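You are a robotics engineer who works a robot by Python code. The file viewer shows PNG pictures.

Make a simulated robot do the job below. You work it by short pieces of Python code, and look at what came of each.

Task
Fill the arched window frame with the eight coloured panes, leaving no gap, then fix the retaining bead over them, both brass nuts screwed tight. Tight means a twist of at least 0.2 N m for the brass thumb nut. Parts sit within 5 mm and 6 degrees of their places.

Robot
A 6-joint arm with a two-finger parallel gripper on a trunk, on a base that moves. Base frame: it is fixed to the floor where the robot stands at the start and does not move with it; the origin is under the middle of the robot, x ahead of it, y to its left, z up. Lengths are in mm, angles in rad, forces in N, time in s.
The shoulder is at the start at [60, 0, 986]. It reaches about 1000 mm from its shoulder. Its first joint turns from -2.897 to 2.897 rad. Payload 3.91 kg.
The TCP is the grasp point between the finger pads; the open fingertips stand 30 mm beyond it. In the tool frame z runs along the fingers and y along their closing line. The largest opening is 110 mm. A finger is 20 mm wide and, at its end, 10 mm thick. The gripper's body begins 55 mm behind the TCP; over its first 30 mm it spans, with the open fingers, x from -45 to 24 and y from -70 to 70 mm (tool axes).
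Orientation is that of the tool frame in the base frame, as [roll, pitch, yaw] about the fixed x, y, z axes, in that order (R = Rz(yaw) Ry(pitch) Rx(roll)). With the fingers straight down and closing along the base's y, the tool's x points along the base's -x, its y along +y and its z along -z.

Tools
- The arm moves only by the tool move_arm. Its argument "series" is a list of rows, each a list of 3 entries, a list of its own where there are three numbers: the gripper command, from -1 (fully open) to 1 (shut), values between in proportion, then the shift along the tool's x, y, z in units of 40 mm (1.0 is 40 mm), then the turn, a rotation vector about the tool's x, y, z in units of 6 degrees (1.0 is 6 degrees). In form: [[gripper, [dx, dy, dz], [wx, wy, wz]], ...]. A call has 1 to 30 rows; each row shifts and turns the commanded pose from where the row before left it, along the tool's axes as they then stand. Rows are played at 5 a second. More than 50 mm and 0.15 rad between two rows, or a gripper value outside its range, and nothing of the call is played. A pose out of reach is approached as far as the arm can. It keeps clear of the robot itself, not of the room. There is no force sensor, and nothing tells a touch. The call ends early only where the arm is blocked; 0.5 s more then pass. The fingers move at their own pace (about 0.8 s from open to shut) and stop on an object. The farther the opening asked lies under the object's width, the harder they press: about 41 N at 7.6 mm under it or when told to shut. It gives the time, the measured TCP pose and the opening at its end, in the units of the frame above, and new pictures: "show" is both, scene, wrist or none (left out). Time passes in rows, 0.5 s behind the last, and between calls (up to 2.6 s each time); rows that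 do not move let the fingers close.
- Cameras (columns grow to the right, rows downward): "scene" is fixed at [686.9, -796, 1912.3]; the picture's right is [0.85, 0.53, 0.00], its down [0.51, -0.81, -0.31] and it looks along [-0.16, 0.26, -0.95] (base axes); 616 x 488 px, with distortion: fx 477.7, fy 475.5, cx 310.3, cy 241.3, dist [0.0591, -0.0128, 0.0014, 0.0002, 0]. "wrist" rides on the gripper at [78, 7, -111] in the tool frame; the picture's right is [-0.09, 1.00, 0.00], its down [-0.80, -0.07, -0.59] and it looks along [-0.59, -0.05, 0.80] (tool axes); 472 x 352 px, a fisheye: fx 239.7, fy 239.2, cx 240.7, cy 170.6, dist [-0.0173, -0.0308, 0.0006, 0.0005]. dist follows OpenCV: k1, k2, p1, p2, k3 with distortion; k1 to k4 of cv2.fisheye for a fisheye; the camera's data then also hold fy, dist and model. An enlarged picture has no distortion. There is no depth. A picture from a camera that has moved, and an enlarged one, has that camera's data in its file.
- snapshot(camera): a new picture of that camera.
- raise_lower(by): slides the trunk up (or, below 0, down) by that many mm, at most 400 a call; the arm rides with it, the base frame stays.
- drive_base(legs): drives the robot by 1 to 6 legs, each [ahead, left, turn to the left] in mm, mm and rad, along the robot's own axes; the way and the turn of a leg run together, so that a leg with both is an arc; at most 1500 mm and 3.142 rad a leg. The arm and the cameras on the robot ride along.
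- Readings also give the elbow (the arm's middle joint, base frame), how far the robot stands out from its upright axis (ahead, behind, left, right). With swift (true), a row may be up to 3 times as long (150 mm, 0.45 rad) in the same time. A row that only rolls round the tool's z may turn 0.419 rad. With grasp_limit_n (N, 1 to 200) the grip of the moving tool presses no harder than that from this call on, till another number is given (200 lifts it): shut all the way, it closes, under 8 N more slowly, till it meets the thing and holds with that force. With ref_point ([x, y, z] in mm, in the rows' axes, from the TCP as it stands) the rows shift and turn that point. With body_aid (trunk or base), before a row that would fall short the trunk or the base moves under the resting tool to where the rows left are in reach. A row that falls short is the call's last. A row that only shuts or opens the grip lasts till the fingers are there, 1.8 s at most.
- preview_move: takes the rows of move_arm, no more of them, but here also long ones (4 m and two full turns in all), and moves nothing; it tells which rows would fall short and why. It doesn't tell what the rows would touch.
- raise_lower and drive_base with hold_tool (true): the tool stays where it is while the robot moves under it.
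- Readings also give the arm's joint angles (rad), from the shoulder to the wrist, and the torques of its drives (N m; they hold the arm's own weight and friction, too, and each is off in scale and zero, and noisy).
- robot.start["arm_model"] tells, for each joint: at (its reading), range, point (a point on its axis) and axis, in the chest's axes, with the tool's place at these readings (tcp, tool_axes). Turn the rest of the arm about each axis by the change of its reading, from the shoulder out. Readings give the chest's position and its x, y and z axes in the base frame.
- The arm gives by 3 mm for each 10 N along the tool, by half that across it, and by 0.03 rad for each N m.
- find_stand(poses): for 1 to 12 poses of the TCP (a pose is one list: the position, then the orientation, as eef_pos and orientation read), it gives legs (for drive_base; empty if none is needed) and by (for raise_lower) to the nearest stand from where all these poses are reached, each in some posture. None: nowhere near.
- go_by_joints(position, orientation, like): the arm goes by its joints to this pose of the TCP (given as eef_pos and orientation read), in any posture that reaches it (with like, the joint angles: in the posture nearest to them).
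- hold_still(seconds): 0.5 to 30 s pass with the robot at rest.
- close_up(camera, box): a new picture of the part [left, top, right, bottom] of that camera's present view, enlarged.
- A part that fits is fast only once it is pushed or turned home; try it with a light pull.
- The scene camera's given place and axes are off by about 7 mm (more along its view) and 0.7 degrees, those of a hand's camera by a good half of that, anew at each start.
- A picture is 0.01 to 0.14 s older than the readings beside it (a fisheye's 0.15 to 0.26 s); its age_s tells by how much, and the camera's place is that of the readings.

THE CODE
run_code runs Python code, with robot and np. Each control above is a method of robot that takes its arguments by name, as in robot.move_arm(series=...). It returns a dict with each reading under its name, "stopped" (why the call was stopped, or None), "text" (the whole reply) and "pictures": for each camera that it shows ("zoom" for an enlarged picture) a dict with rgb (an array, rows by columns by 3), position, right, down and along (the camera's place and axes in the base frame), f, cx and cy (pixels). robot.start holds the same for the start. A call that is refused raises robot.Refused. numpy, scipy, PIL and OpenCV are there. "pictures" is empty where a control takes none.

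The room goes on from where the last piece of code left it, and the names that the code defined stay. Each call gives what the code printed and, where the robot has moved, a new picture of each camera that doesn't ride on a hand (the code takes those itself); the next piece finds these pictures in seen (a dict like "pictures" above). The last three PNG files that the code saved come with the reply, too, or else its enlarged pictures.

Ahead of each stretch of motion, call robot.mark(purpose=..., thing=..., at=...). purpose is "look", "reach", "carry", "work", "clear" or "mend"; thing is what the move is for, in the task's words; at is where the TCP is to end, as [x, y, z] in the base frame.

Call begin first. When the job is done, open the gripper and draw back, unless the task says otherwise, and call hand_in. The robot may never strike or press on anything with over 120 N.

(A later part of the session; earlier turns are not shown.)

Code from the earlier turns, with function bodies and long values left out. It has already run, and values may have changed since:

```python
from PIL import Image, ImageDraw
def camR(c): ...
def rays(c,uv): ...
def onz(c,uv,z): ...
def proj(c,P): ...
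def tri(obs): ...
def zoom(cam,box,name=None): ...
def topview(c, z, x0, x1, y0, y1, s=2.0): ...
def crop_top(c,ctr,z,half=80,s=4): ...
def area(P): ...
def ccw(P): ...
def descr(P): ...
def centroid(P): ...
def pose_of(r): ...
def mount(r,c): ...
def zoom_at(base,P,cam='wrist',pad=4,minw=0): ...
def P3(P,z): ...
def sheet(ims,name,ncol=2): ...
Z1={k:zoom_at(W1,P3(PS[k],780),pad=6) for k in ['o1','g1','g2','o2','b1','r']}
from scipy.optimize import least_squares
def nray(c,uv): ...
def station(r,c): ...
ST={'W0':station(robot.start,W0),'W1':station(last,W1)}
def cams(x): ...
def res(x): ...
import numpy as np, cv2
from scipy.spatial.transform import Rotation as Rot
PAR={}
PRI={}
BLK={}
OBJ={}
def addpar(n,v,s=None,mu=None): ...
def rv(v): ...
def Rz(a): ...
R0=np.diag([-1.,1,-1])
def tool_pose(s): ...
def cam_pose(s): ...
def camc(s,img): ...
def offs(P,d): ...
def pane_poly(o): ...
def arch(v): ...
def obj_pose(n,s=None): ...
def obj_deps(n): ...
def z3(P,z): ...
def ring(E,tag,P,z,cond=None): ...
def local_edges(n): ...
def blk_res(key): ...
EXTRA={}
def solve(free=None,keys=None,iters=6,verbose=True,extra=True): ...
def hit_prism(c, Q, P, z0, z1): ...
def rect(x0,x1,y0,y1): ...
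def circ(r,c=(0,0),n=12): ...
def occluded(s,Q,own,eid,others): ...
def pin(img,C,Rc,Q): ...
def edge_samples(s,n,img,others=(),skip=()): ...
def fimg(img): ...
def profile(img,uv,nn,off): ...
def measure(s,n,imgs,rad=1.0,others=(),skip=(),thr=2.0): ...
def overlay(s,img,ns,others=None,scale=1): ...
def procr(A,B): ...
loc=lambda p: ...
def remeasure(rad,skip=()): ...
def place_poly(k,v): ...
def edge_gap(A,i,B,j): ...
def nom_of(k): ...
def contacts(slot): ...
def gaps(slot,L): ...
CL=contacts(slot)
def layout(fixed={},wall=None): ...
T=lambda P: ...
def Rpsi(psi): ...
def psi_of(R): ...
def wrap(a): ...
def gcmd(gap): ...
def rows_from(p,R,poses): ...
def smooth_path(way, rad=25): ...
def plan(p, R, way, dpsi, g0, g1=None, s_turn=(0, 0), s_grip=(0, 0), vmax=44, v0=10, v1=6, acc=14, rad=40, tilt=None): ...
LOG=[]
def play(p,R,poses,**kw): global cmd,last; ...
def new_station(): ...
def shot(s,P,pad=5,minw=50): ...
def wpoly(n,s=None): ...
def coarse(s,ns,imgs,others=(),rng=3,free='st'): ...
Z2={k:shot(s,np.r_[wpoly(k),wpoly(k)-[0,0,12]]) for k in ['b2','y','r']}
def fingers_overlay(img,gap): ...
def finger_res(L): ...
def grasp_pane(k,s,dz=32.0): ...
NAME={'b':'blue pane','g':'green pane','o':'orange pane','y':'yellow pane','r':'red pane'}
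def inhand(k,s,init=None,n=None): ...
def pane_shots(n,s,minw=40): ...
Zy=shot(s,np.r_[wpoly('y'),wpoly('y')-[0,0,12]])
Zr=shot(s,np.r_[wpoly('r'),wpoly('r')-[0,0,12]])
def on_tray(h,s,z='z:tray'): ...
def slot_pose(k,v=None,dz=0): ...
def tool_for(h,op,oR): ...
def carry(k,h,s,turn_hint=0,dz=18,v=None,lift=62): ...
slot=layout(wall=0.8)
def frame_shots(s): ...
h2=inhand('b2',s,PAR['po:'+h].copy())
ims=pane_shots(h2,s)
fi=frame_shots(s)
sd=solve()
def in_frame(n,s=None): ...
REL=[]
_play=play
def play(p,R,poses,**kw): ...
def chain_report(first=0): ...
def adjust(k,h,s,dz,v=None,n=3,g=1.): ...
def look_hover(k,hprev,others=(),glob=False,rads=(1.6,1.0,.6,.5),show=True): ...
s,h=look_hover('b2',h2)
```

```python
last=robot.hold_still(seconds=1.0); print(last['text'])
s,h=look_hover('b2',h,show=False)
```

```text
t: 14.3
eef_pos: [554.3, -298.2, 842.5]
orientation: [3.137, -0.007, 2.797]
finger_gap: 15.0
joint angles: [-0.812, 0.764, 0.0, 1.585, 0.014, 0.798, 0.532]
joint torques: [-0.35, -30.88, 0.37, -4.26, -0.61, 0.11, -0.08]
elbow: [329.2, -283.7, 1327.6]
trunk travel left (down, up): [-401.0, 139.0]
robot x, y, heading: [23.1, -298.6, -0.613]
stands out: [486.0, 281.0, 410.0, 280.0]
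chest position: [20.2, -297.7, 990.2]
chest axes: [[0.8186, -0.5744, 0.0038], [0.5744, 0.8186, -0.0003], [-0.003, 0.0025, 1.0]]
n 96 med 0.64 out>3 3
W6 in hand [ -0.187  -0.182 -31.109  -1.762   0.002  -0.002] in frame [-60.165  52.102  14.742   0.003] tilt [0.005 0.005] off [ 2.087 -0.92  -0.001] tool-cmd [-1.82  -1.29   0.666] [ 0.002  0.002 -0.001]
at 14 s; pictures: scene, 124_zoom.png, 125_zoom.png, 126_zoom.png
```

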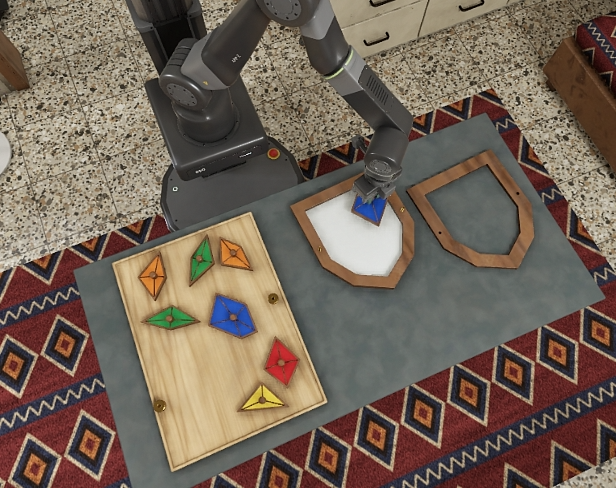

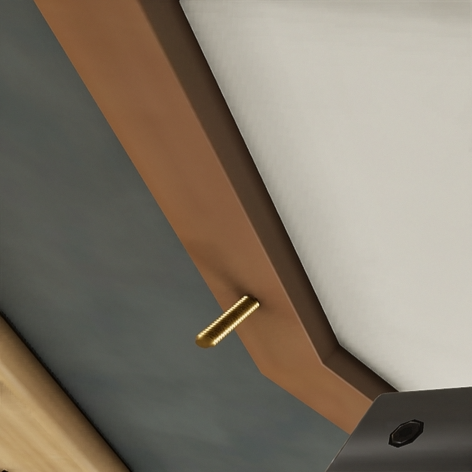

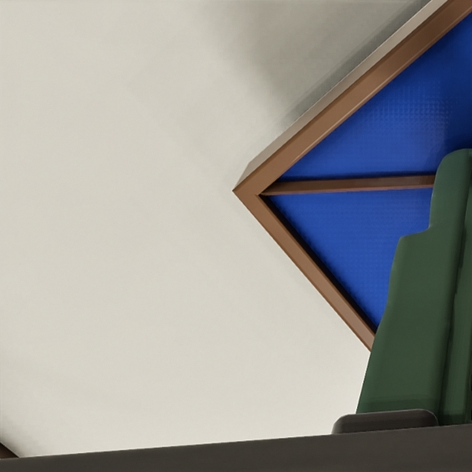

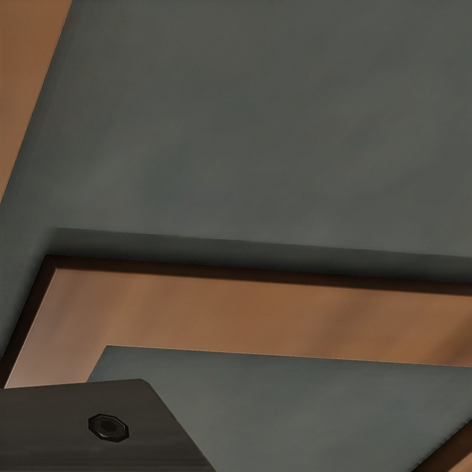

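```python
def hold(poses,n=2): return poses+[poses[-1]]*n
def seq(h,s,k,pts,g=1.,settle=2):
    # pts: list of (slot vec, dz, rows)
    p0,R0_=tool_pose(s); p,R=p0,R0_; poses=[]
    for v,dz,n in pts:
        tp,tR=tool_for(h,*slot_pose(k,v,dz)); w_=Rot.from_matrix(tR@R.T).as_rotvec()
        poses+=[(g,p+(tp-p)*i/n,rv(w_*i/n)@R) for i in range(1,n+1)]; p,R=tp,tR
    return p0,R0_,hold(poses,settle)
v=slot['b2']+[1.0,1.0,0]
play(*seq(h,s,'b2',[(v,13.5,2),(v,2.5,3)]))
s,h=look_hover('b2',h); print('aim',v)
```

```text
rows 7 t 15.7 stopped None pos [ 555.6 -298.7  830.6] err [-0.024 -0.396 -0.154] rot err [-0.001 -0.001 -0.001] gap 15.0 q [-0.815, 0.789, 0.0, 1.588, 0.002, 0.768, 0.545]
n 98 med 0.59 out>3 6
W7 in hand [ -0.528   0.03  -30.251  -1.763   0.007   0.007] in frame [-61.471  53.534   3.839   0.003] tilt [0.003 0.007] off [ 0.781  0.512 -0.001] tool-cmd [-0.132  0.179  0.482] [-0.002 -0.002 -0.   ]
aim [-61.252  54.022   0.004]
at 16 s; pictures: scene, a.png
```

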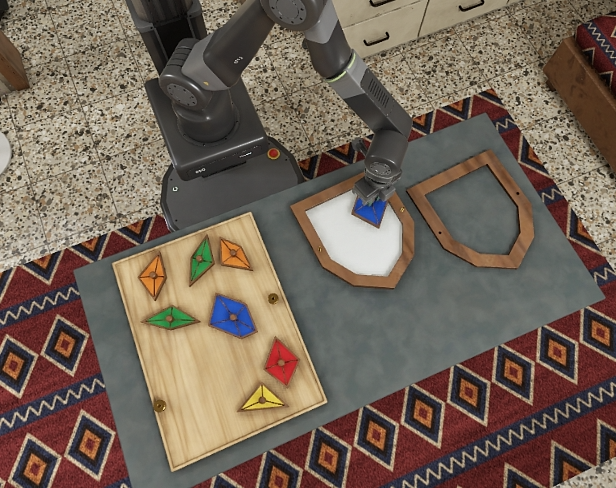

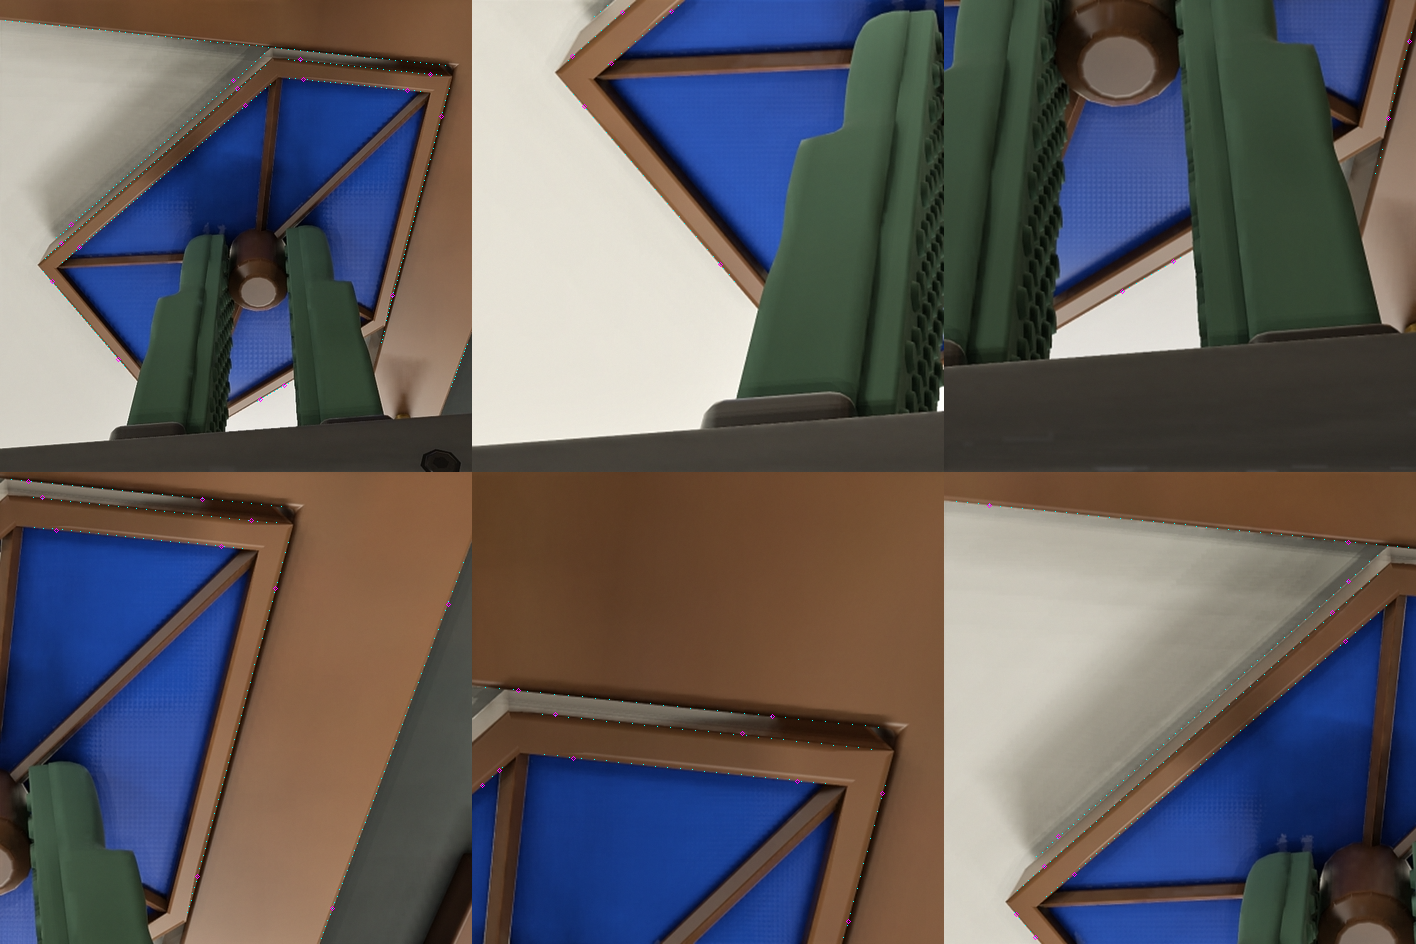

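```python
_le=local_edges
addpar('gdim',[3.0,4.0],[2,.5])
def local_edges(n):
    E=_le(n); o=OBJ[n]
    if o['kind']=='pane': ring(E,'g',offs(pane_poly(o),-PAR['gdim'][1]),-PAR['gdim'][0],'in')
    return E
_od=obj_deps
def obj_deps(n): return _od(n)+(['gdim'] if OBJ[n]['kind']=='pane' else [])
im=overlay('W1',Z1['o1'],['o1'],scale=3)[300:1350,400:1150]; im2=overlay('W2',Z2['b2'],['b2'],scale=3)[100:1150,600:1400]
sheet([im,im2],'a.png')
```

```text
at 16 s; pictures: a.png
```

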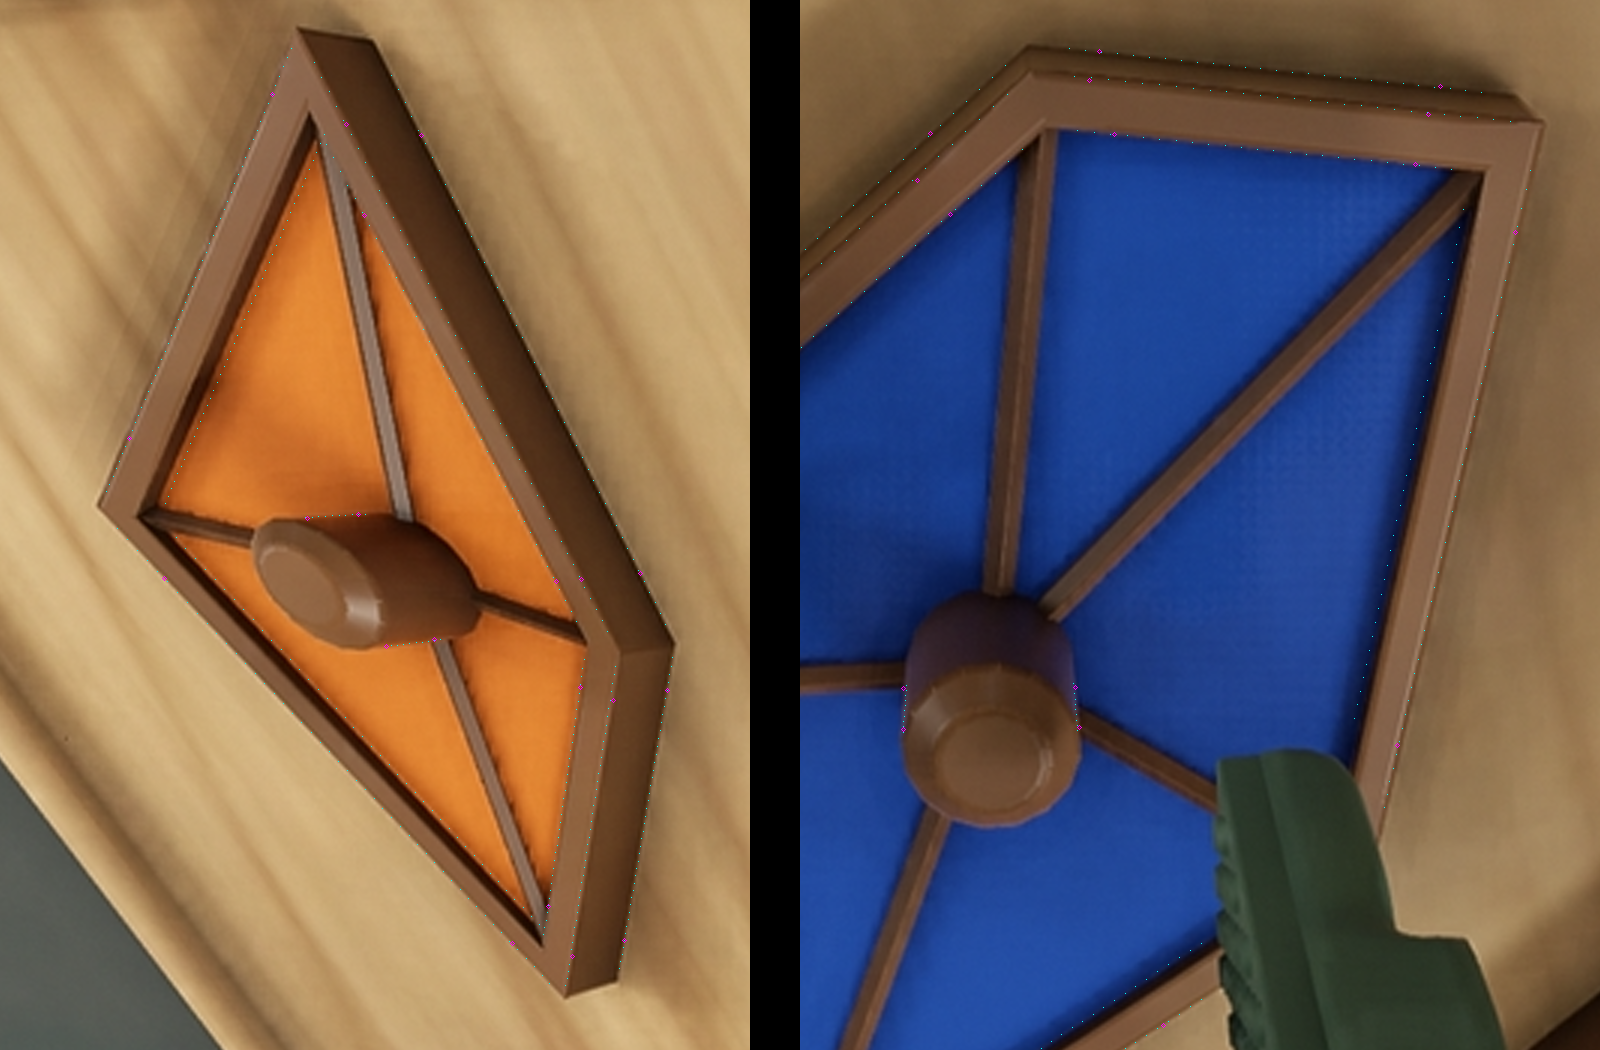

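```python
addpar('gdim',[2.0,4.0],[1,.3])
MEAS={}
_measure=measure
def measure(s,n,imgs,rad=1.0,others=(),skip=(),thr=2.0):
    MEAS[(s,n)]=(imgs,tuple(others),skip); return _measure(s,n,imgs,rad,others,skip,thr)
def remeasure_all(rad=.5):
    for (s_,n),(imgs,o,sk) in MEAS.items(): _measure(s_,n,imgs,rad,o,sk)
remeasure(.7)
for k in ['b2','y','r']: measure('W2',k,[Z2[k]],.7)
measure('W3','b2@W3',ST['W3']['imgs'][:6],.7); measure('W3','y',[Zy],.7,others=['b2@W3']); measure('W3','r',[Zr],.7,others=['b2@W3'])
hb='b2@W4'
for s_ in ['W4','W5','W6','W7']:
    BLK.pop((s_,'b2@'+s_),None); I=ST[s_]['imgs']
    measure(s_,hb,I[:6],.7,others=['F']); measure(s_,'F',I[1:],.6,others=[hb])
for s_ in ['W2','W3','W4','W5']: PRI['st:'+s_]=(np.zeros(6),np.array([.7,.7,1.0,.0015,.0015,.0015]))
sd=solve(); remeasure_all(.5); sd=solve()
for k in ['mount','z:tray','z:frame','pdim','gdim','fdim','fin','po:b2@W3','po:'+hb]: print(k,PAR[k],sd[k])
for s_ in ['W4','W5','W6','W7']: print(s_,in_frame(hb,s_),PAR['st:'+s_])
slot=layout(wall=.8); print(slot['b2']); C=chain_report()
```

```text
n 1289 med 0.56 out>3 53
n 1283 med 0.5 out>3 42
mount [ 5.058  1.571 -1.881 -0.002 -0.002  0.014] [0.377 0.152 0.623 0.001 0.001 0.001]
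z:tray [796.439] [0.742]
z:frame [796.87] [0.725]
pdim [11.526  4.015  7.841 14.   ] [0.057 0.014 0.077 0.01 ]
gdim [2.562 4.013] [0.062 0.031]
fdim [11.665 17.441  2.693 24.   ] [0.048 0.108 0.04  0.01 ]
fin [102.585 145.787  64.08  209.579 247.562] [0.082 0.136 0.109 0.198 0.206]
po:b2@W3 [ -0.105  -0.105 -30.857  -1.762   0.005   0.001] [0.562 0.204 0.669 0.013 0.002 0.001]
po:b2@W4 [ -0.043  -0.18  -31.185  -1.763   0.002  -0.002] [0.561 0.204 0.668 0.013 0.002 0.001]
W4 (array([-65.246,  56.673,  21.487,  -0.004]), array([ 0.003, -0.002])) [-0.192  0.48  -0.015 -0.003 -0.     0.   ]
W5 (array([-60.21 ,  51.637,  15.409,   0.003]), array([0.006, 0.008])) [-0.62  -0.158  0.292 -0.002  0.002  0.001]
W6 (array([-60.185,  52.131,  14.72 ,   0.004]), array([0.005, 0.006])) [-0.321 -0.359 -0.556  0.    -0.     0.   ]
W7 (array([-61.343,  54.047,   2.928,   0.004]), array([-0.   , -0.002])) [ 0.084  0.56   0.103  0.     0.    -0.   ]
[-62.343  53.307   0.005]
[ 1.352 -0.542 -1.429  0.    -0.003 -0.   ]
[[-0.586 -0.403 -0.493 -4.417 -1.506  4.155]
 [ 0.908 -0.307 -1.334 -5.067  0.628  6.639]
 [ 1.669  0.726 -0.584 -2.326  0.144 -1.043]
 [-0.466 -0.224  0.613  1.164  3.854 -2.39 ]
 [-0.173 -0.334  0.369 -3.095 -0.069 -3.151]]
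at 16 s; pictures: none, as the robot has not moved
```

```python
def go(poses,**kw):
    global C
    r=play(C[0],C[1],poses,**kw); C=(poses[-1][1].copy(),poses[-1][2].copy())
    if r['stopped']: print(r['text'])
    return r
def corr(s,tp,tR):
    # commanded pose that brings the tool from its measured pose at station s to (tp,tR)
    p,R=tool_pose(s); return C[0]+(tp-p), tR@R.T@C[1]
def lin(pts,g,start=None):
    p,R=start or C; poses=[]
    for tp,tR,n in pts:
        w_=Rot.from_matrix(tR@R.T).as_rotvec(); poses+=[(g,p+(tp-p)*i/n,rv(w_*i/n)@R) for i in range(1,n+1)]; p,R=tp,tR
    return poses
def lower(k,h,s,pts,settle=2):
    robot.mark(purpose='carry',thing=NAME[k[0]],at=tool_for(h,*slot_pose(k))[0].tolist())
    return go(hold(lin([(*corr(s,*tool_for(h,*slot_pose(k,v,dz))),n) for v,dz,n in pts],1.),settle))
GOPEN=gcmd(34)
def release(k,up=30):
    robot.mark(purpose='clear',thing=NAME[k[0]],at=(C[0]+[0,0,up]).tolist())
    go([(GOPEN,*C)]*1)
def fetch(k,psi,lift=50):
    tp,_=obj_pose(k); tgt=tp+[0,0,32.5]; zt=C[0][2]+lift
    poses=plan(C[0],C[1],[np.r_[C[0][:2],zt],np.r_[tgt[:2],zt],tgt],np.radians(psi)-psi_of(C[1]),GOPEN,s_turn=(25,28),v0=8,v1=3,acc=9,rad=28)
    poses+=[poses[-1],(1.,*poses[-1][1:]),(1.,*poses[-1][1:])]
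    robot.mark(purpose='reach',thing=NAME[k[0]],at=tgt.tolist())
    pv=robot.preview_move(series=rows_from(*C,poses))['text']; assert pv.startswith('every'),pv
    go(poses)
def look_grasp(k,near=()):
    s=new_station(); h=inhand(k,s); ims=pane_shots(h,s); zs={o:shot(s,np.r_[wpoly(o),wpoly(o)-[0,0,12]]) for o in near}; on_tray(h,s)
    for rad in (2.5,1.5,.8,.5):
        measure(s,h,ims,rad,skip=('k',) if rad<1 else ('k','t') if rad>2 else ('k',))
        for o in near: measure(s,o,[zs[o]],min(rad,1.5),others=[h])
        sd=solve(free=['po:'+h,'st:'+s],verbose=rad==.5)
    print(s,'expected',PRI['po:'+h][0],'in hand',PAR['po:'+h],'tool-cmd',tool_pose(s)[0]-cmd[0])
    sheet([overlay(s,i,[h]) for i in ims[:3]],'a.png',3); return s,h
placed={}
def note_placed(k,v=None):
    n=k+'F'; OBJ[n]={a:b for a,b in OBJ[k].items()}; OBJ[n]['z']='z:pane'
    if 'z:pane' not in PAR: addpar('z:pane',PAR['z:frame'].copy(),3)
    p,R=slot_pose(k,v); addpar('po:'+n,[p[0],p[1],np.arctan2(R[1,0],R[0,0])],[2,2,.03]); placed[k]=n
s='W7'
lower('b2',hb,s,[(slot['b2'],1.5,1),(slot['b2'],-0.4,1)],settle=1)
release('b2'); note_placed('b2')
s=new_station(); I=pane_shots('b2F',s); fi=frame_shots(s)
for rad in (1.5,.8,.5):
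    measure(s,'b2F',I,rad,others=['F'],skip='b'); measure(s,'F',fi,rad,others=['b2F']); solve(free=['po:b2F','z:pane','st:'+s],verbose=rad==.5)
print(in_frame('b2F'),slot['b2'])
sheet([overlay(s,i,['b2F','F']) for i in I],'b.png',3)
```

```text
rows 3 t 16.4 stopped None pos [ 554.7 -298.1  826.9] err [-1.121 -1.439 -0.385] rot err [0.004 0.002 0.005] gap 15.0 q [-0.815, 0.794, 0.0, 1.587, 0.012, 0.766, 0.529]
rows 1 t 17.2 stopped None pos [ 556.  -296.7  827.9] err [ 0.179 -0.039  0.615] rot err [ 0.003 -0.     0.005] gap 33.9 q [-0.815, 0.798, 0.0, 1.585, 0.01, 0.764, 0.532]
n 116 med 0.47 out>3 2
(array([-62.401,  53.061,   0.476,   0.006]), array([0., 0.])) [-62.343  53.307   0.005]
at 17 s; pictures: scene, b.png
```

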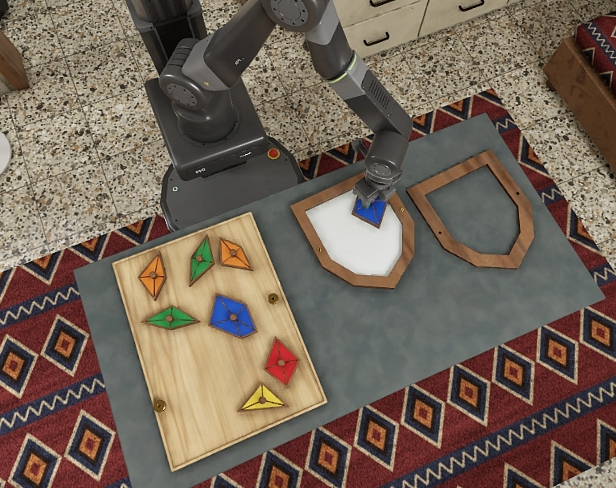

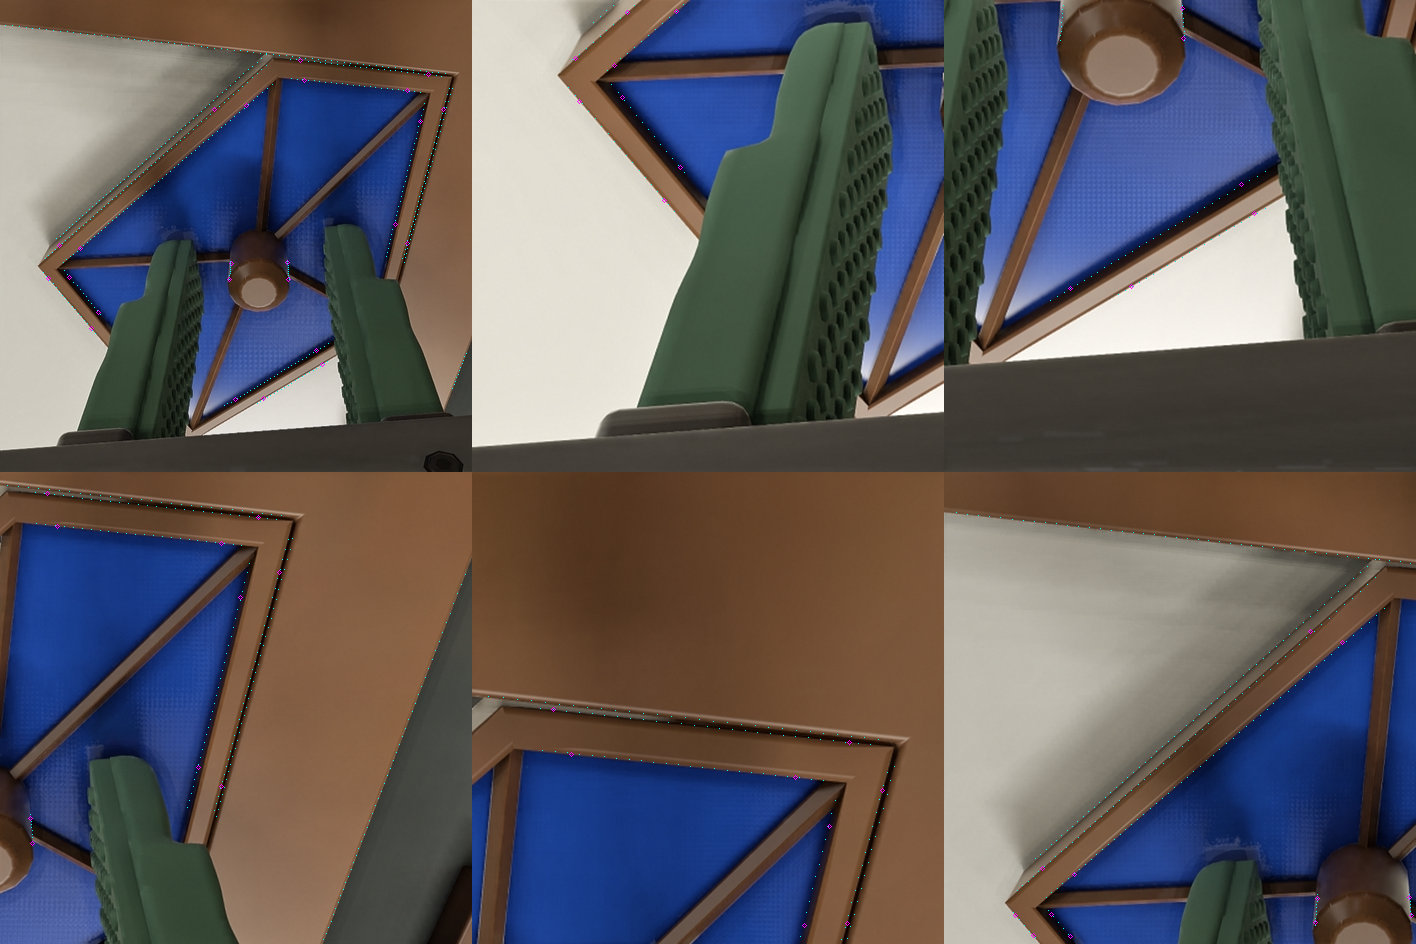

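```python
_m0=_measure
def _measure(s,n,imgs,rad=1.0,others=(),skip=(),thr=2.0):
    r=_m0(s,n,imgs,rad,others,skip,thr); BLK[(s,n)]=[(e,d,sg*(2.5 if e[0]=='g' else 1)) for e,d,sg in BLK[(s,n)]]; return r
remeasure_all(.5); sd=solve(); slot=layout(wall=.8)
print(PAR['pdim'],PAR['gdim'],PAR['z:pane'],PAR['z:frame'],PAR['z:tray'],in_frame('b2F'),slot['b2'])
fetch('b1',-65)
s,h=look_grasp('b1',near=['o2','g2','g1'])
```

```text
n 1405 med 0.43 out>3 26
[11.491  4.046  7.823 14.   ] [2.422 4.095] [797.191] [796.747] [796.698] (array([-62.388,  53.048,   0.444,   0.006]), array([0., 0.])) [-62.269  53.289   0.004]
rows 19 t 22.5 stopped None pos [ 430.6 -733.7  829. ] err [-1.505 -1.394 -0.198] rot err [0.003 0.003 0.002] gap 14.9 q [0.101, 0.871, 0.0, 1.41, -0.002, 0.867, 0.421]
n 137 med 0.55 out>3 6
W9 expected [ -0.722   0.    -33.119   2.106   0.002  -0.004] in hand [ -0.962   0.191 -31.029   2.106  -0.007  -0.031] tool-cmd [-1.066 -1.208  0.681]
at 22 s; pictures: scene, a.png
```

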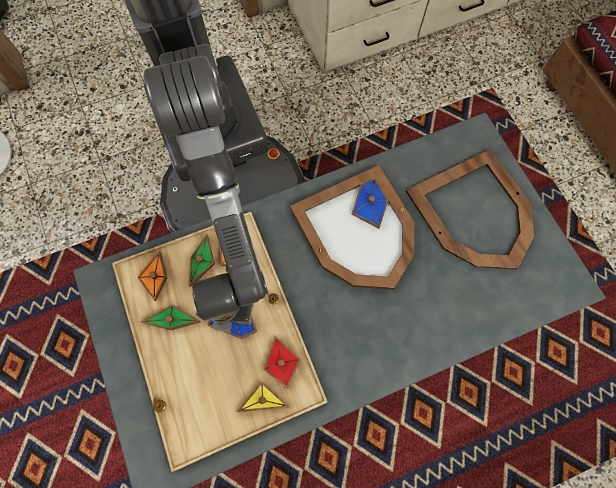

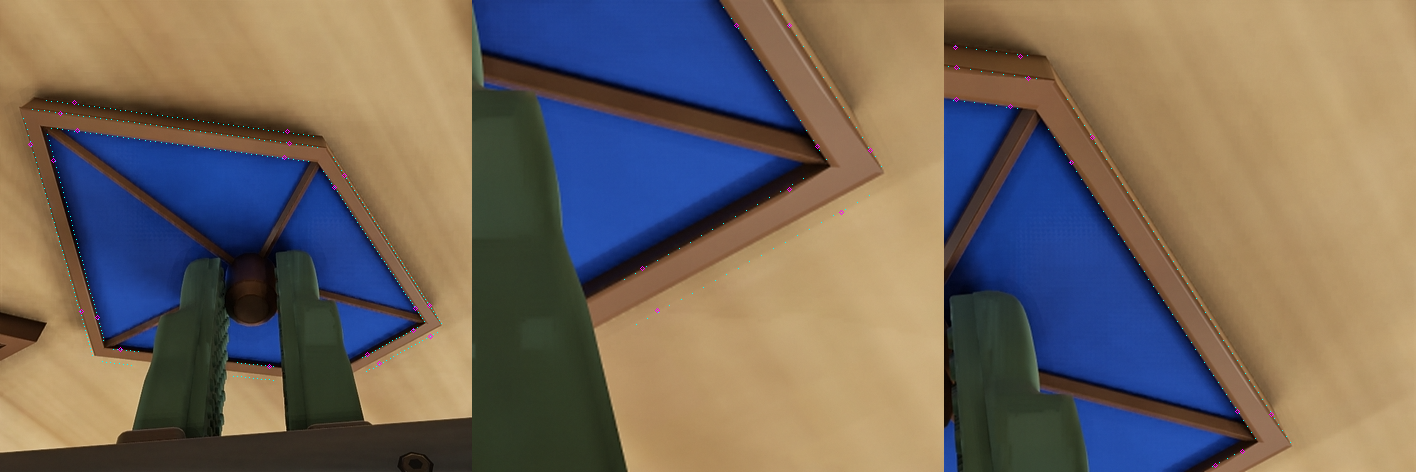

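```python
import itertools
def sample_local(s,n,img,others=(),skip=()):
    C_,Rc=cam_pose(s); p,R=obj_pose(n,s); E=local_edges(n); Q=[];N=[]
    for eid,k,uv,t,dist in edge_samples(s,n,img,others,skip):
        if k=='C': continue
        uv=uv[::3]; t=t[::3]; d=np.c_[(uv-[img['cx'],img['cy']])/img['f'],np.ones(len(uv))]@Rc.T@R; c=(C_-p)@R
        Q.append(c+d*((E[eid][1][2]-c[2])/d[:,2])[:,None]); N.append(np.c_[-t[:,1],t[:,0]])
    return (np.concatenate(Q),np.concatenate(N)) if Q else (None,None)
def coarse(s,items,par,idx,rng,step,others=(),skip=('g',)):
    # items: list of (object, image); grid search on PAR[par][idx]
    S=[]
    for n,img in items:
        Q,N=sample_local(s,n,img,others,skip)
        if Q is None: continue
        if 'gx' not in img:
            f=cv2.GaussianBlur(img['rgb'].astype(np.float32),(0,0),1.0); img['gx']=cv2.Sobel(f,-1,1,0)/8; img['gy']=cv2.Sobel(f,-1,0,1)/8
        S.append((n,img,Q,N))
    def score():
        C_,Rc=cam_pose(s); tot=0; po={}
        for n,img,Q,N in S:
            if n not in po: po[n]=obj_pose(n,s)
            p,R=po[n]; uv,_=pin(img,C_,Rc,Q@R.T+p); m=uv.astype(np.float32)[None]
            g=cv2.remap(img['gx'],m,None,cv2.INTER_LINEAR)[0]*N[:,:1]+cv2.remap(img['gy'],m,None,cv2.INTER_LINEAR)[0]*N[:,1:]
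            tot+=np.sqrt(np.linalg.norm(g,axis=1)).sum()
        return tot
    base=PAR[par].copy(); best=(-1,None)
    for d in itertools.product(*[np.arange(-r,r+1e-9,st) for r,st in zip(rng,step)]):
        PAR[par][idx]=base[idx]+d; sc=score()
        if sc>best[0]: best=(sc,np.array(d))
    PAR[par][idx]=base[idx]+best[1]; return best[1]
def fit_grasp(h,s,ims,zs={}):
    PAR['po:'+h][:]=PRI['po:'+h][0]; PAR['st:'+s][:]=0
    d=coarse(s,[(h,ims[0])],'po:'+h,[0,1,2,3],[3,.5,2.5,.02],[.5,.5,.5,.01])
    if zs: d2=coarse(s,list(zs.items()),'st:'+s,[0,1,2],[1.5,1.5,1.5],[.5,.5,.5],others=[h])
    for rad in (.9,.6,.5):
        measure(s,h,ims,rad,skip=('k',))
        for o in zs: measure(s,o,[zs[o]],rad,others=[h])
        sd=solve(free=['po:'+h,'st:'+s],verbose=rad==.5)
    print(s,'coarse',d,'expected',PRI['po:'+h][0],'in hand',PAR['po:'+h],'tool-cmd',tool_pose(s)[0]-cmd[0])
    sheet([overlay(s,i,[h]) for i in ims[:3]],'a.png',3)
def look_grasp(k,near=()):
    s=new_station(); h=inhand(k,s); ims=pane_shots(h,s); zs={o:shot(s,np.r_[wpoly(o),wpoly(o)-[0,0,12]]) for o in near}; on_tray(h,s)
    fit_grasp(h,s,ims,zs); return s,h
I=ST[s]['imgs']; fit_grasp(h,s,I[:6],dict(zip(['o2','g2','g1'],I[6:9])))
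```

```text
n 147 med 0.47 out>3 1
W9 coarse [ 0.  -0.5  0.   0. ] expected [ -0.722   0.    -33.119   2.106   0.002  -0.004] in hand [ -0.854  -0.641 -32.969   2.106   0.005  -0.01 ] tool-cmd [-1.114 -1.231  0.695]
at 22 s; pictures: a.png
```

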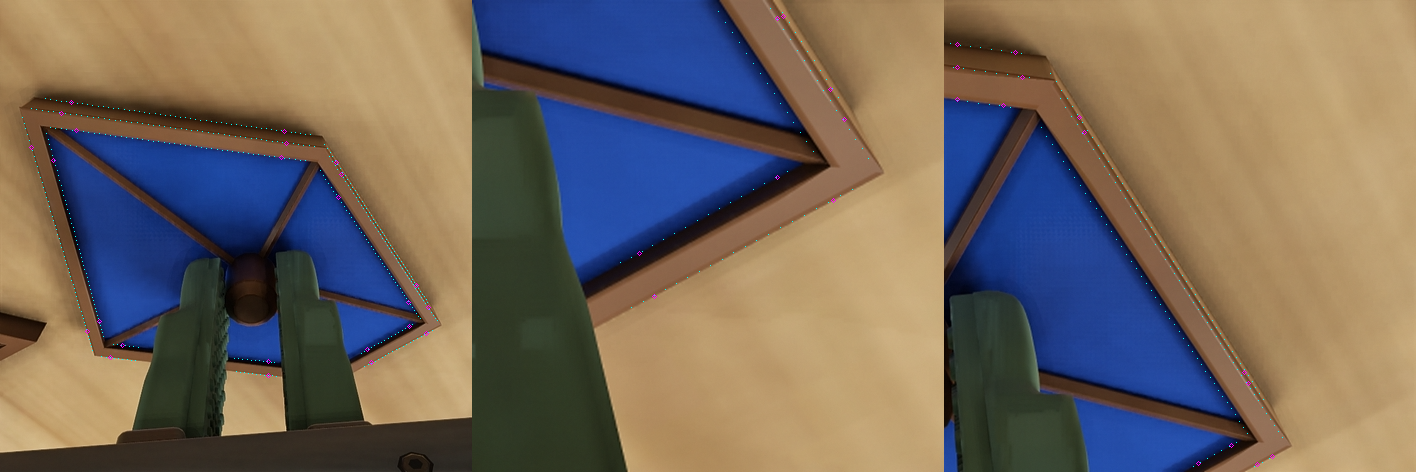

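```python
def carry(k,h,turn_hint=0,dz=16.5,v=None,lift=60):
    tp,tR=tool_for(h,*slot_pose(k,v,dz)); p,R=C
    dpsi=np.radians(turn_hint)+wrap(psi_of(tR)-psi_of(R)-np.radians(turn_hint)); zt=p[2]+lift
    poses=plan(p,R,[np.r_[p[:2],zt],np.r_[tp[:2],zt],tp],dpsi,1.,s_turn=(30,20),v0=8,v1=4,acc=12,rad=30)
    poses=hold(poses,min(2,30-len(poses)))
    robot.mark(purpose='carry',thing=NAME[k[0]],at=(tp-[0,0,dz]).tolist())
    pv=robot.preview_move(series=rows_from(p,R,poses))['text']; assert pv.startswith('every'),pv
    print('turn',np.degrees(dpsi)); go(poses)
def look_hover(k,h,first=True,show=True,glob=False):
    s=new_station(); others=list(placed.values())
    if first:
        h0=h; h=inhand(k,s,PAR['po:'+h0].copy()); PRI['po:'+h]=(PAR['po:'+h].copy(),np.array([1,1,1,.02,.01,.01]))
    ims=pane_shots(h,s); fi=frame_shots(s); oth=['F',h]+others
    d=coarse(s,[(o,i) for i in fi for o in ['F']+others],'st:'+s,[0,1,2],[1.5,1.5,1.5],[.5,.5,.5],others=oth)
    for rad in (.9,.6,.5):
        measure(s,h,ims,min(rad,.7),others=oth,skip=('k',)); measure(s,'F',fi+ims[1:],rad,others=oth)
        for o in others: measure(s,o,fi+ims[1:],min(rad,.7),others=oth,skip=('b',))
        sd=solve(free=['po:'+h,'st:'+s],verbose=rad==.5)
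    if glob: solve()
    report(k,h,s)
    if show: sheet([overlay(s,i,oth) for i in (ims+fi[:3])[:6]],'a.png',3)
    return s,h
def cur_layout(k=None,h=None,s=None):
    L=dict(slot)
    for a,n in placed.items(): L[a]=in_frame(n)[0][[0,1,3]]
    if k: L[k]=in_frame(h,s)[0][[0,1,3]]
    return L
def report(k,h,s):
    v,t=in_frame(h,s); off=v[[0,1,3]]-slot[k]; off[2]=wrap(off[2])
    print(s,'in hand',PAR['po:'+h],'in frame',v,'tilt',t,'off',off,'tool-cmd',tool_pose(s)[0]-C[0],Rot.from_matrix(tool_pose(s)[1]@C[1].T).as_rotvec())
    G=gaps(cur_layout(k,h,s),CL); print('  gaps',{c[0]+c[2]+str(c[3]):g.round(2).tolist() for c,g in zip(CL,G) if k in(c[0],c[2]) and (c[2]=='F' or c[0] in placed or c[2] in placed)})
def relayout(wall=.8):
    global slot
    slot=layout(fixed={a:in_frame(n)[0][[0,1,3]] for a,n in placed.items()},wall=wall)
solve(); remeasure_all(.5); solve(); relayout()
print(PAR['po:'+h],PAR['sh:b'],PAR['pdim'])
carry('b1',h,180,v=slot['b1']+[-1,1,0])
s,h=look_hover('b1',h)
```

```text
n 1552 med 0.42 out>3 27
n 1548 med 0.43 out>3 17
[ -0.731  -0.585 -33.08    2.105   0.002  -0.009] [ -1.196 -52.517  39.7   -52.318  39.406  19.44  -17.815  74.267 -61.065   6.866] [11.427  4.049  7.824 14.   ]
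turn 183.31965321650725
rows 28 t 28.2 stopped None pos [ 491.7 -402.7  846.2] err [-0.165  0.579  0.06 ] rot err [ 0.004  0.001 -0.   ] gap 14.9 q [-0.597, 0.675, 0.0, 1.763, 0.009, 0.705, -2.086]
n 192 med 0.65 out>3 13
W10 in hand [ -0.747  -0.794 -33.257   2.106   0.008  -0.018] in frame [60.451 54.652 16.431 -0.003] tilt [0.006 0.022] off [-1.825  1.389  0.001] tool-cmd [0.783 0.068 0.119] [ 0.004  0.    -0.001]
  gaps {'b1F5': [2.21, 2.14], 'b1F4': [2.65, 2.58]}
at 28 s; pictures: scene, a.png
```

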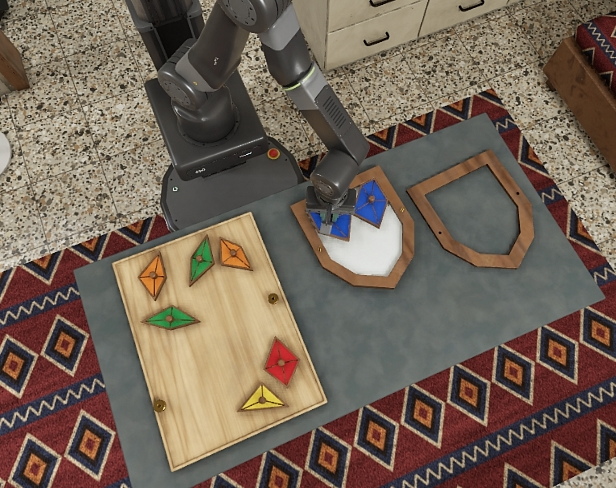

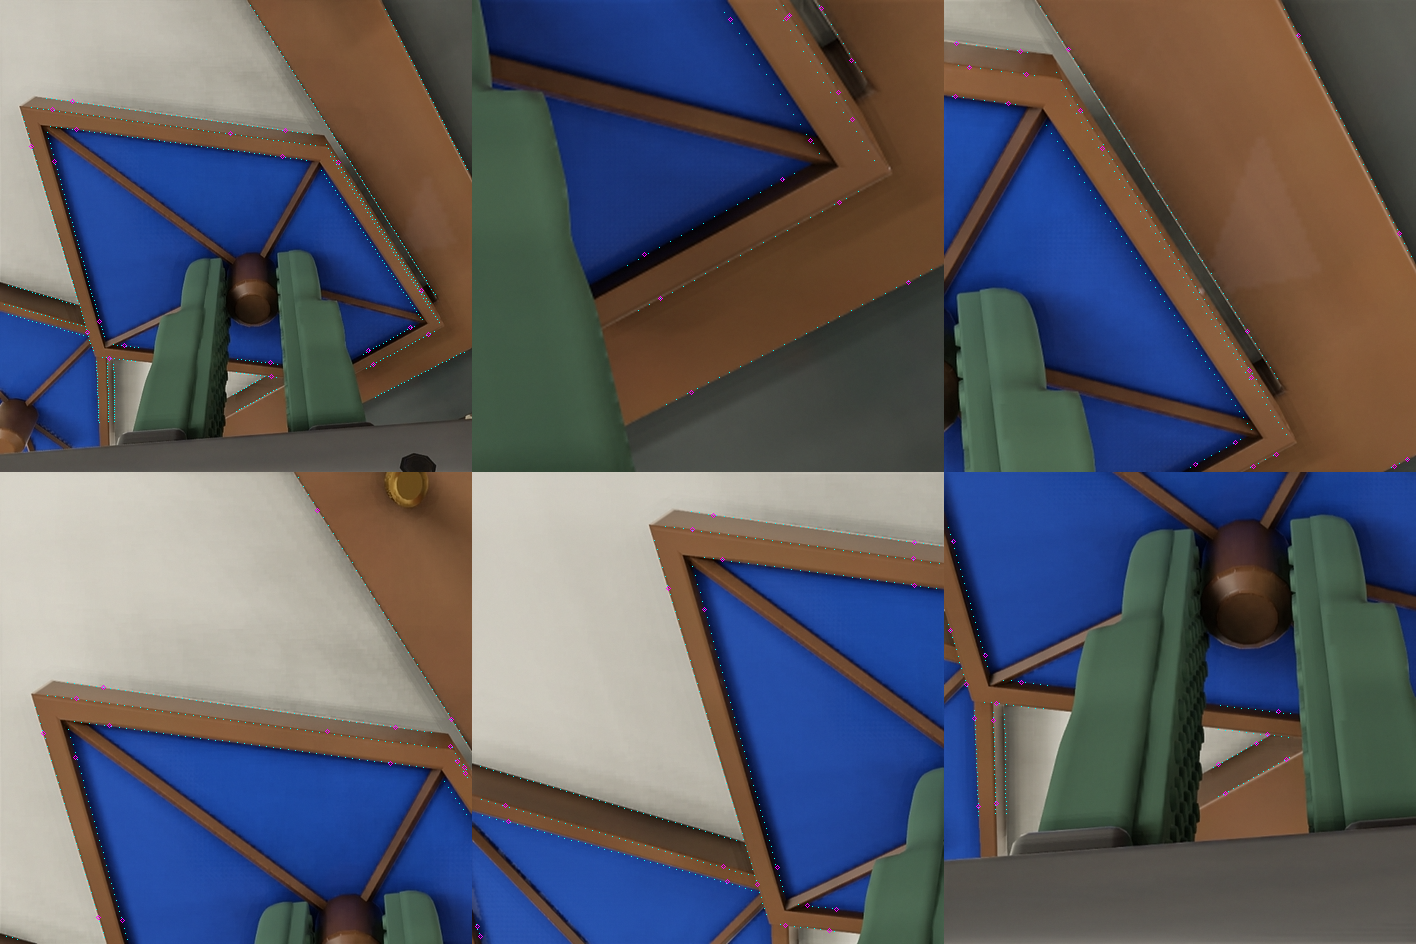

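```python
v=slot['b1']+[-.6,.7,0]
lower('b1',h,s,[(v,14,2),(v,4,2),(slot['b1'],0.1,2)])
s,h=look_hover('b1',h)
```

```text
rows 8 t 29.9 stopped None pos [ 489.4 -404.2  831.7] err [ 0.182 -0.6    1.918] rot err [ 0.001  0.002 -0.001] gap 14.9 q [-0.606, 0.705, 0.0, 1.791, -0.021, 0.637, -2.054]
n 174 med 0.82 out>3 10
W11 in hand [ -0.781  -0.734 -33.198   2.105   0.006  -0.016] in frame [61.999 52.767  0.666 -0.005] tilt [-0.003 -0.002] off [-0.278 -0.497 -0.001] tool-cmd [0.619 0.724 0.628] [ 0.001  0.003 -0.001]
  gaps {'b1F5': [0.26, 0.26], 'b1F4': [1.07, 1.13]}
at 30 s; pictures: scene, a.png
```

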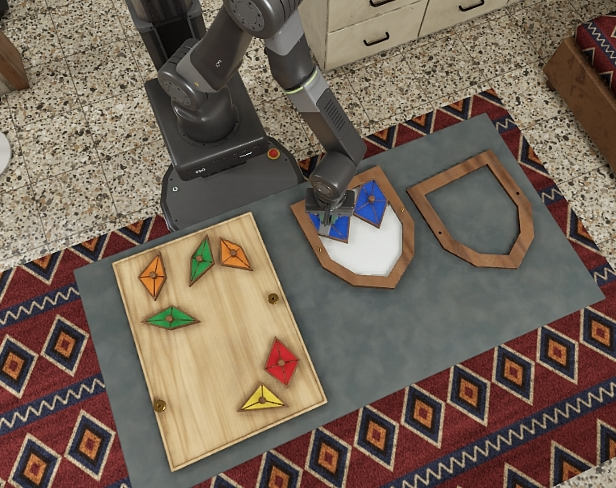

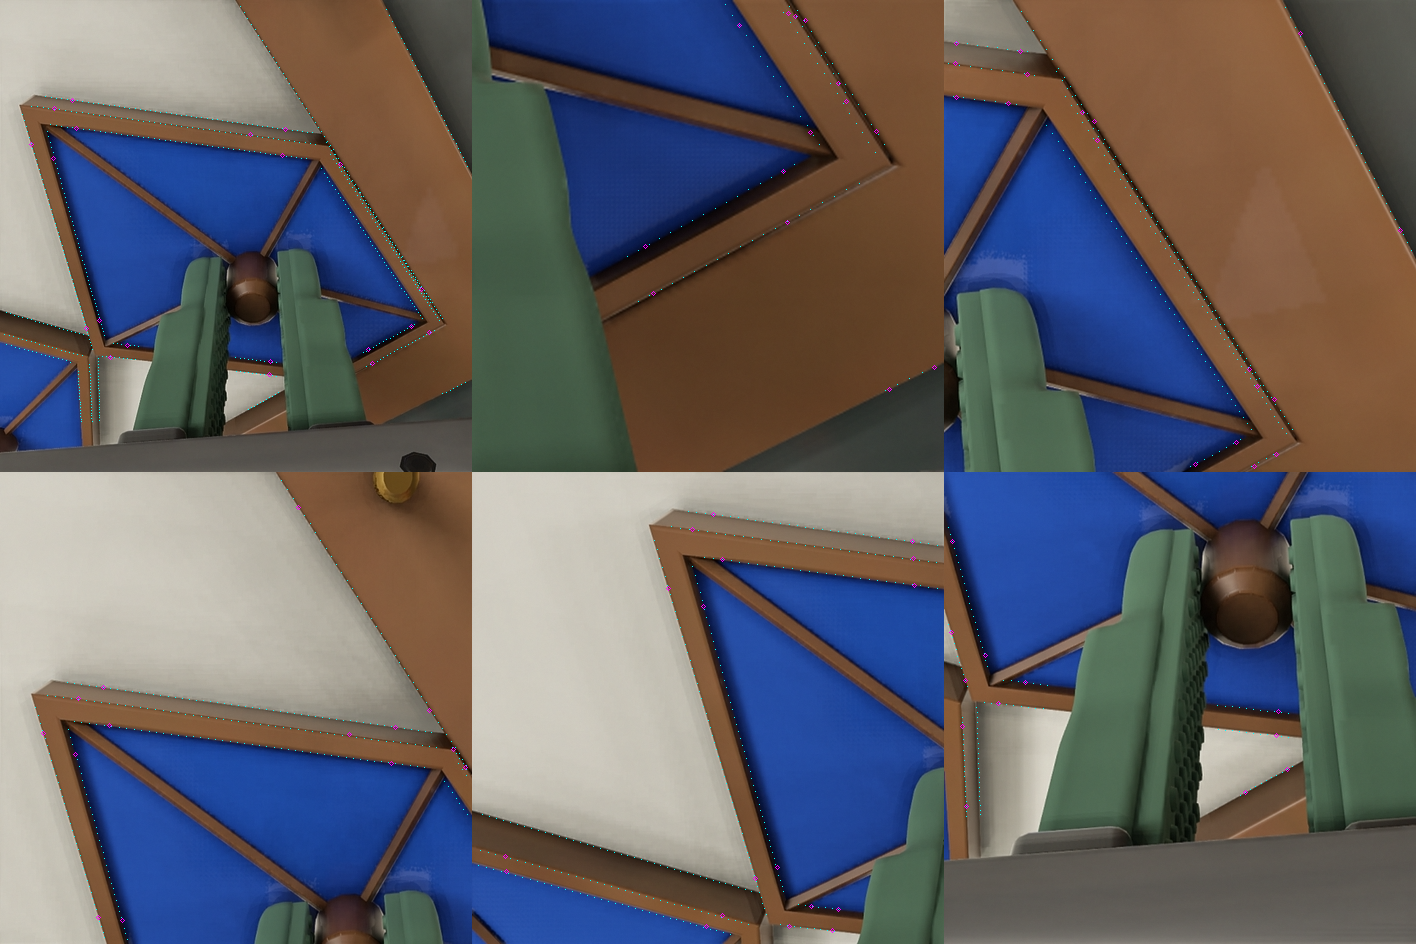

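```python
def let_go(k,h,s):
    v=in_frame(h,s)[0][[0,1,3]]; release(k); note_placed(k,v); n=placed[k]
    s=new_station(); I=pane_shots(n,s); fi=frame_shots(s); oth=['F']+list(placed.values())
    coarse(s,[(o,i) for i in fi for o in oth if o!=n],'st:'+s,[0,1,2],[1.5,1.5,1.5],[.5,.5,.5],others=oth)
    for rad in (.9,.6,.5):
        measure(s,n,I,rad,others=oth,skip=('b',)); measure(s,'F',fi,rad,others=oth)
        for o in oth[1:-1]: measure(s,o,fi,min(rad,.7),others=oth,skip=('b',))
        solve(free=['po:'+n,'st:'+s],verbose=rad==.5)
    solve(iters=3); print(k,'rests at',in_frame(n)[0],'was',v); relayout()
    sheet([overlay(s,i,[]) for i in I[:3]],'b.png',3); return s
s=let_go('b1',h,s)
print({c[0]+c[2]+str(c[3]):g.round(2).tolist() for c,g in zip(CL,gaps(slot,CL))})
print(PAR['mount'],PAR['z:pane'],PAR['z:frame'],PAR['z:tray'])
fetch('y',98)
s,h=look_grasp('y',near=['r'])
```

```text
rows 1 t 30.8 stopped None pos [ 489.8 -402.7  829.5] err [ 0.582  0.9   -0.282] rot err [ 0.001  0.002 -0.001] gap 33.9 q [-0.606, 0.707, 0.0, 1.791, -0.021, 0.635, -2.054]
n 160 med 0.7 out>3 6
n 2074 med 0.46 out>3 31
b1 rests at [62.576 52.353  0.244 -0.004] was [61.999 52.767 -0.005]
{'o1o20': [1.06, 1.18], 'o1r1': [1.0, 1.93], 'o1F2': [0.79, 0.78], 'g2o10': [1.05, 0.87], 'g2F4': [0.81, 0.77], 'g2F3': [0.77, 0.76], 'o2r2': [1.53, 1.52], 'o2F1': [0.79, 0.78], 'g1o22': [0.97, 0.99], 'g1F0': [0.75, 0.79], 'g1F6': [0.79, 0.78], 'b1g23': [0.49, 0.61], 'b1y1': [1.86, 1.79], 'b1r0': [1.49, 1.23], 'b1F5': [0.14, 0.11], 'b1F4': [0.37, 0.38], 'b2g12': [0.8, 0.5], 'b2y2': [1.84, 1.82], 'b2r3': [1.4, 1.09], 'b2F6': [0.75, 0.57], 'b2F5': [0.62, 0.56], 'yF5': [0.79, 0.79]}
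[ 4.91   1.566 -1.652 -0.002 -0.002  0.014] [797.081] [796.837] [796.764]
rows 20 t 35.4 stopped None pos [ 592.2 -847.6  829.8] err [-0.779 -0.312  0.536] rot err [ 0.005  0.003 -0.005] gap 14.7 q [0.077, 1.262, 0.0, 0.557, 0.0, 1.328, -2.395]
n 59 med 0.5 out>3 1
W13 coarse [ 0.  -0.5  2.5  0. ] expected [  0.019   0.    -32.82   -1.053  -0.002   0.005] in hand [ -0.107  -0.274 -30.189  -1.052  -0.004   0.003] tool-cmd [-0.81  -0.887 -0.793]
at 35 s; pictures: scene, b.png, a.png
```

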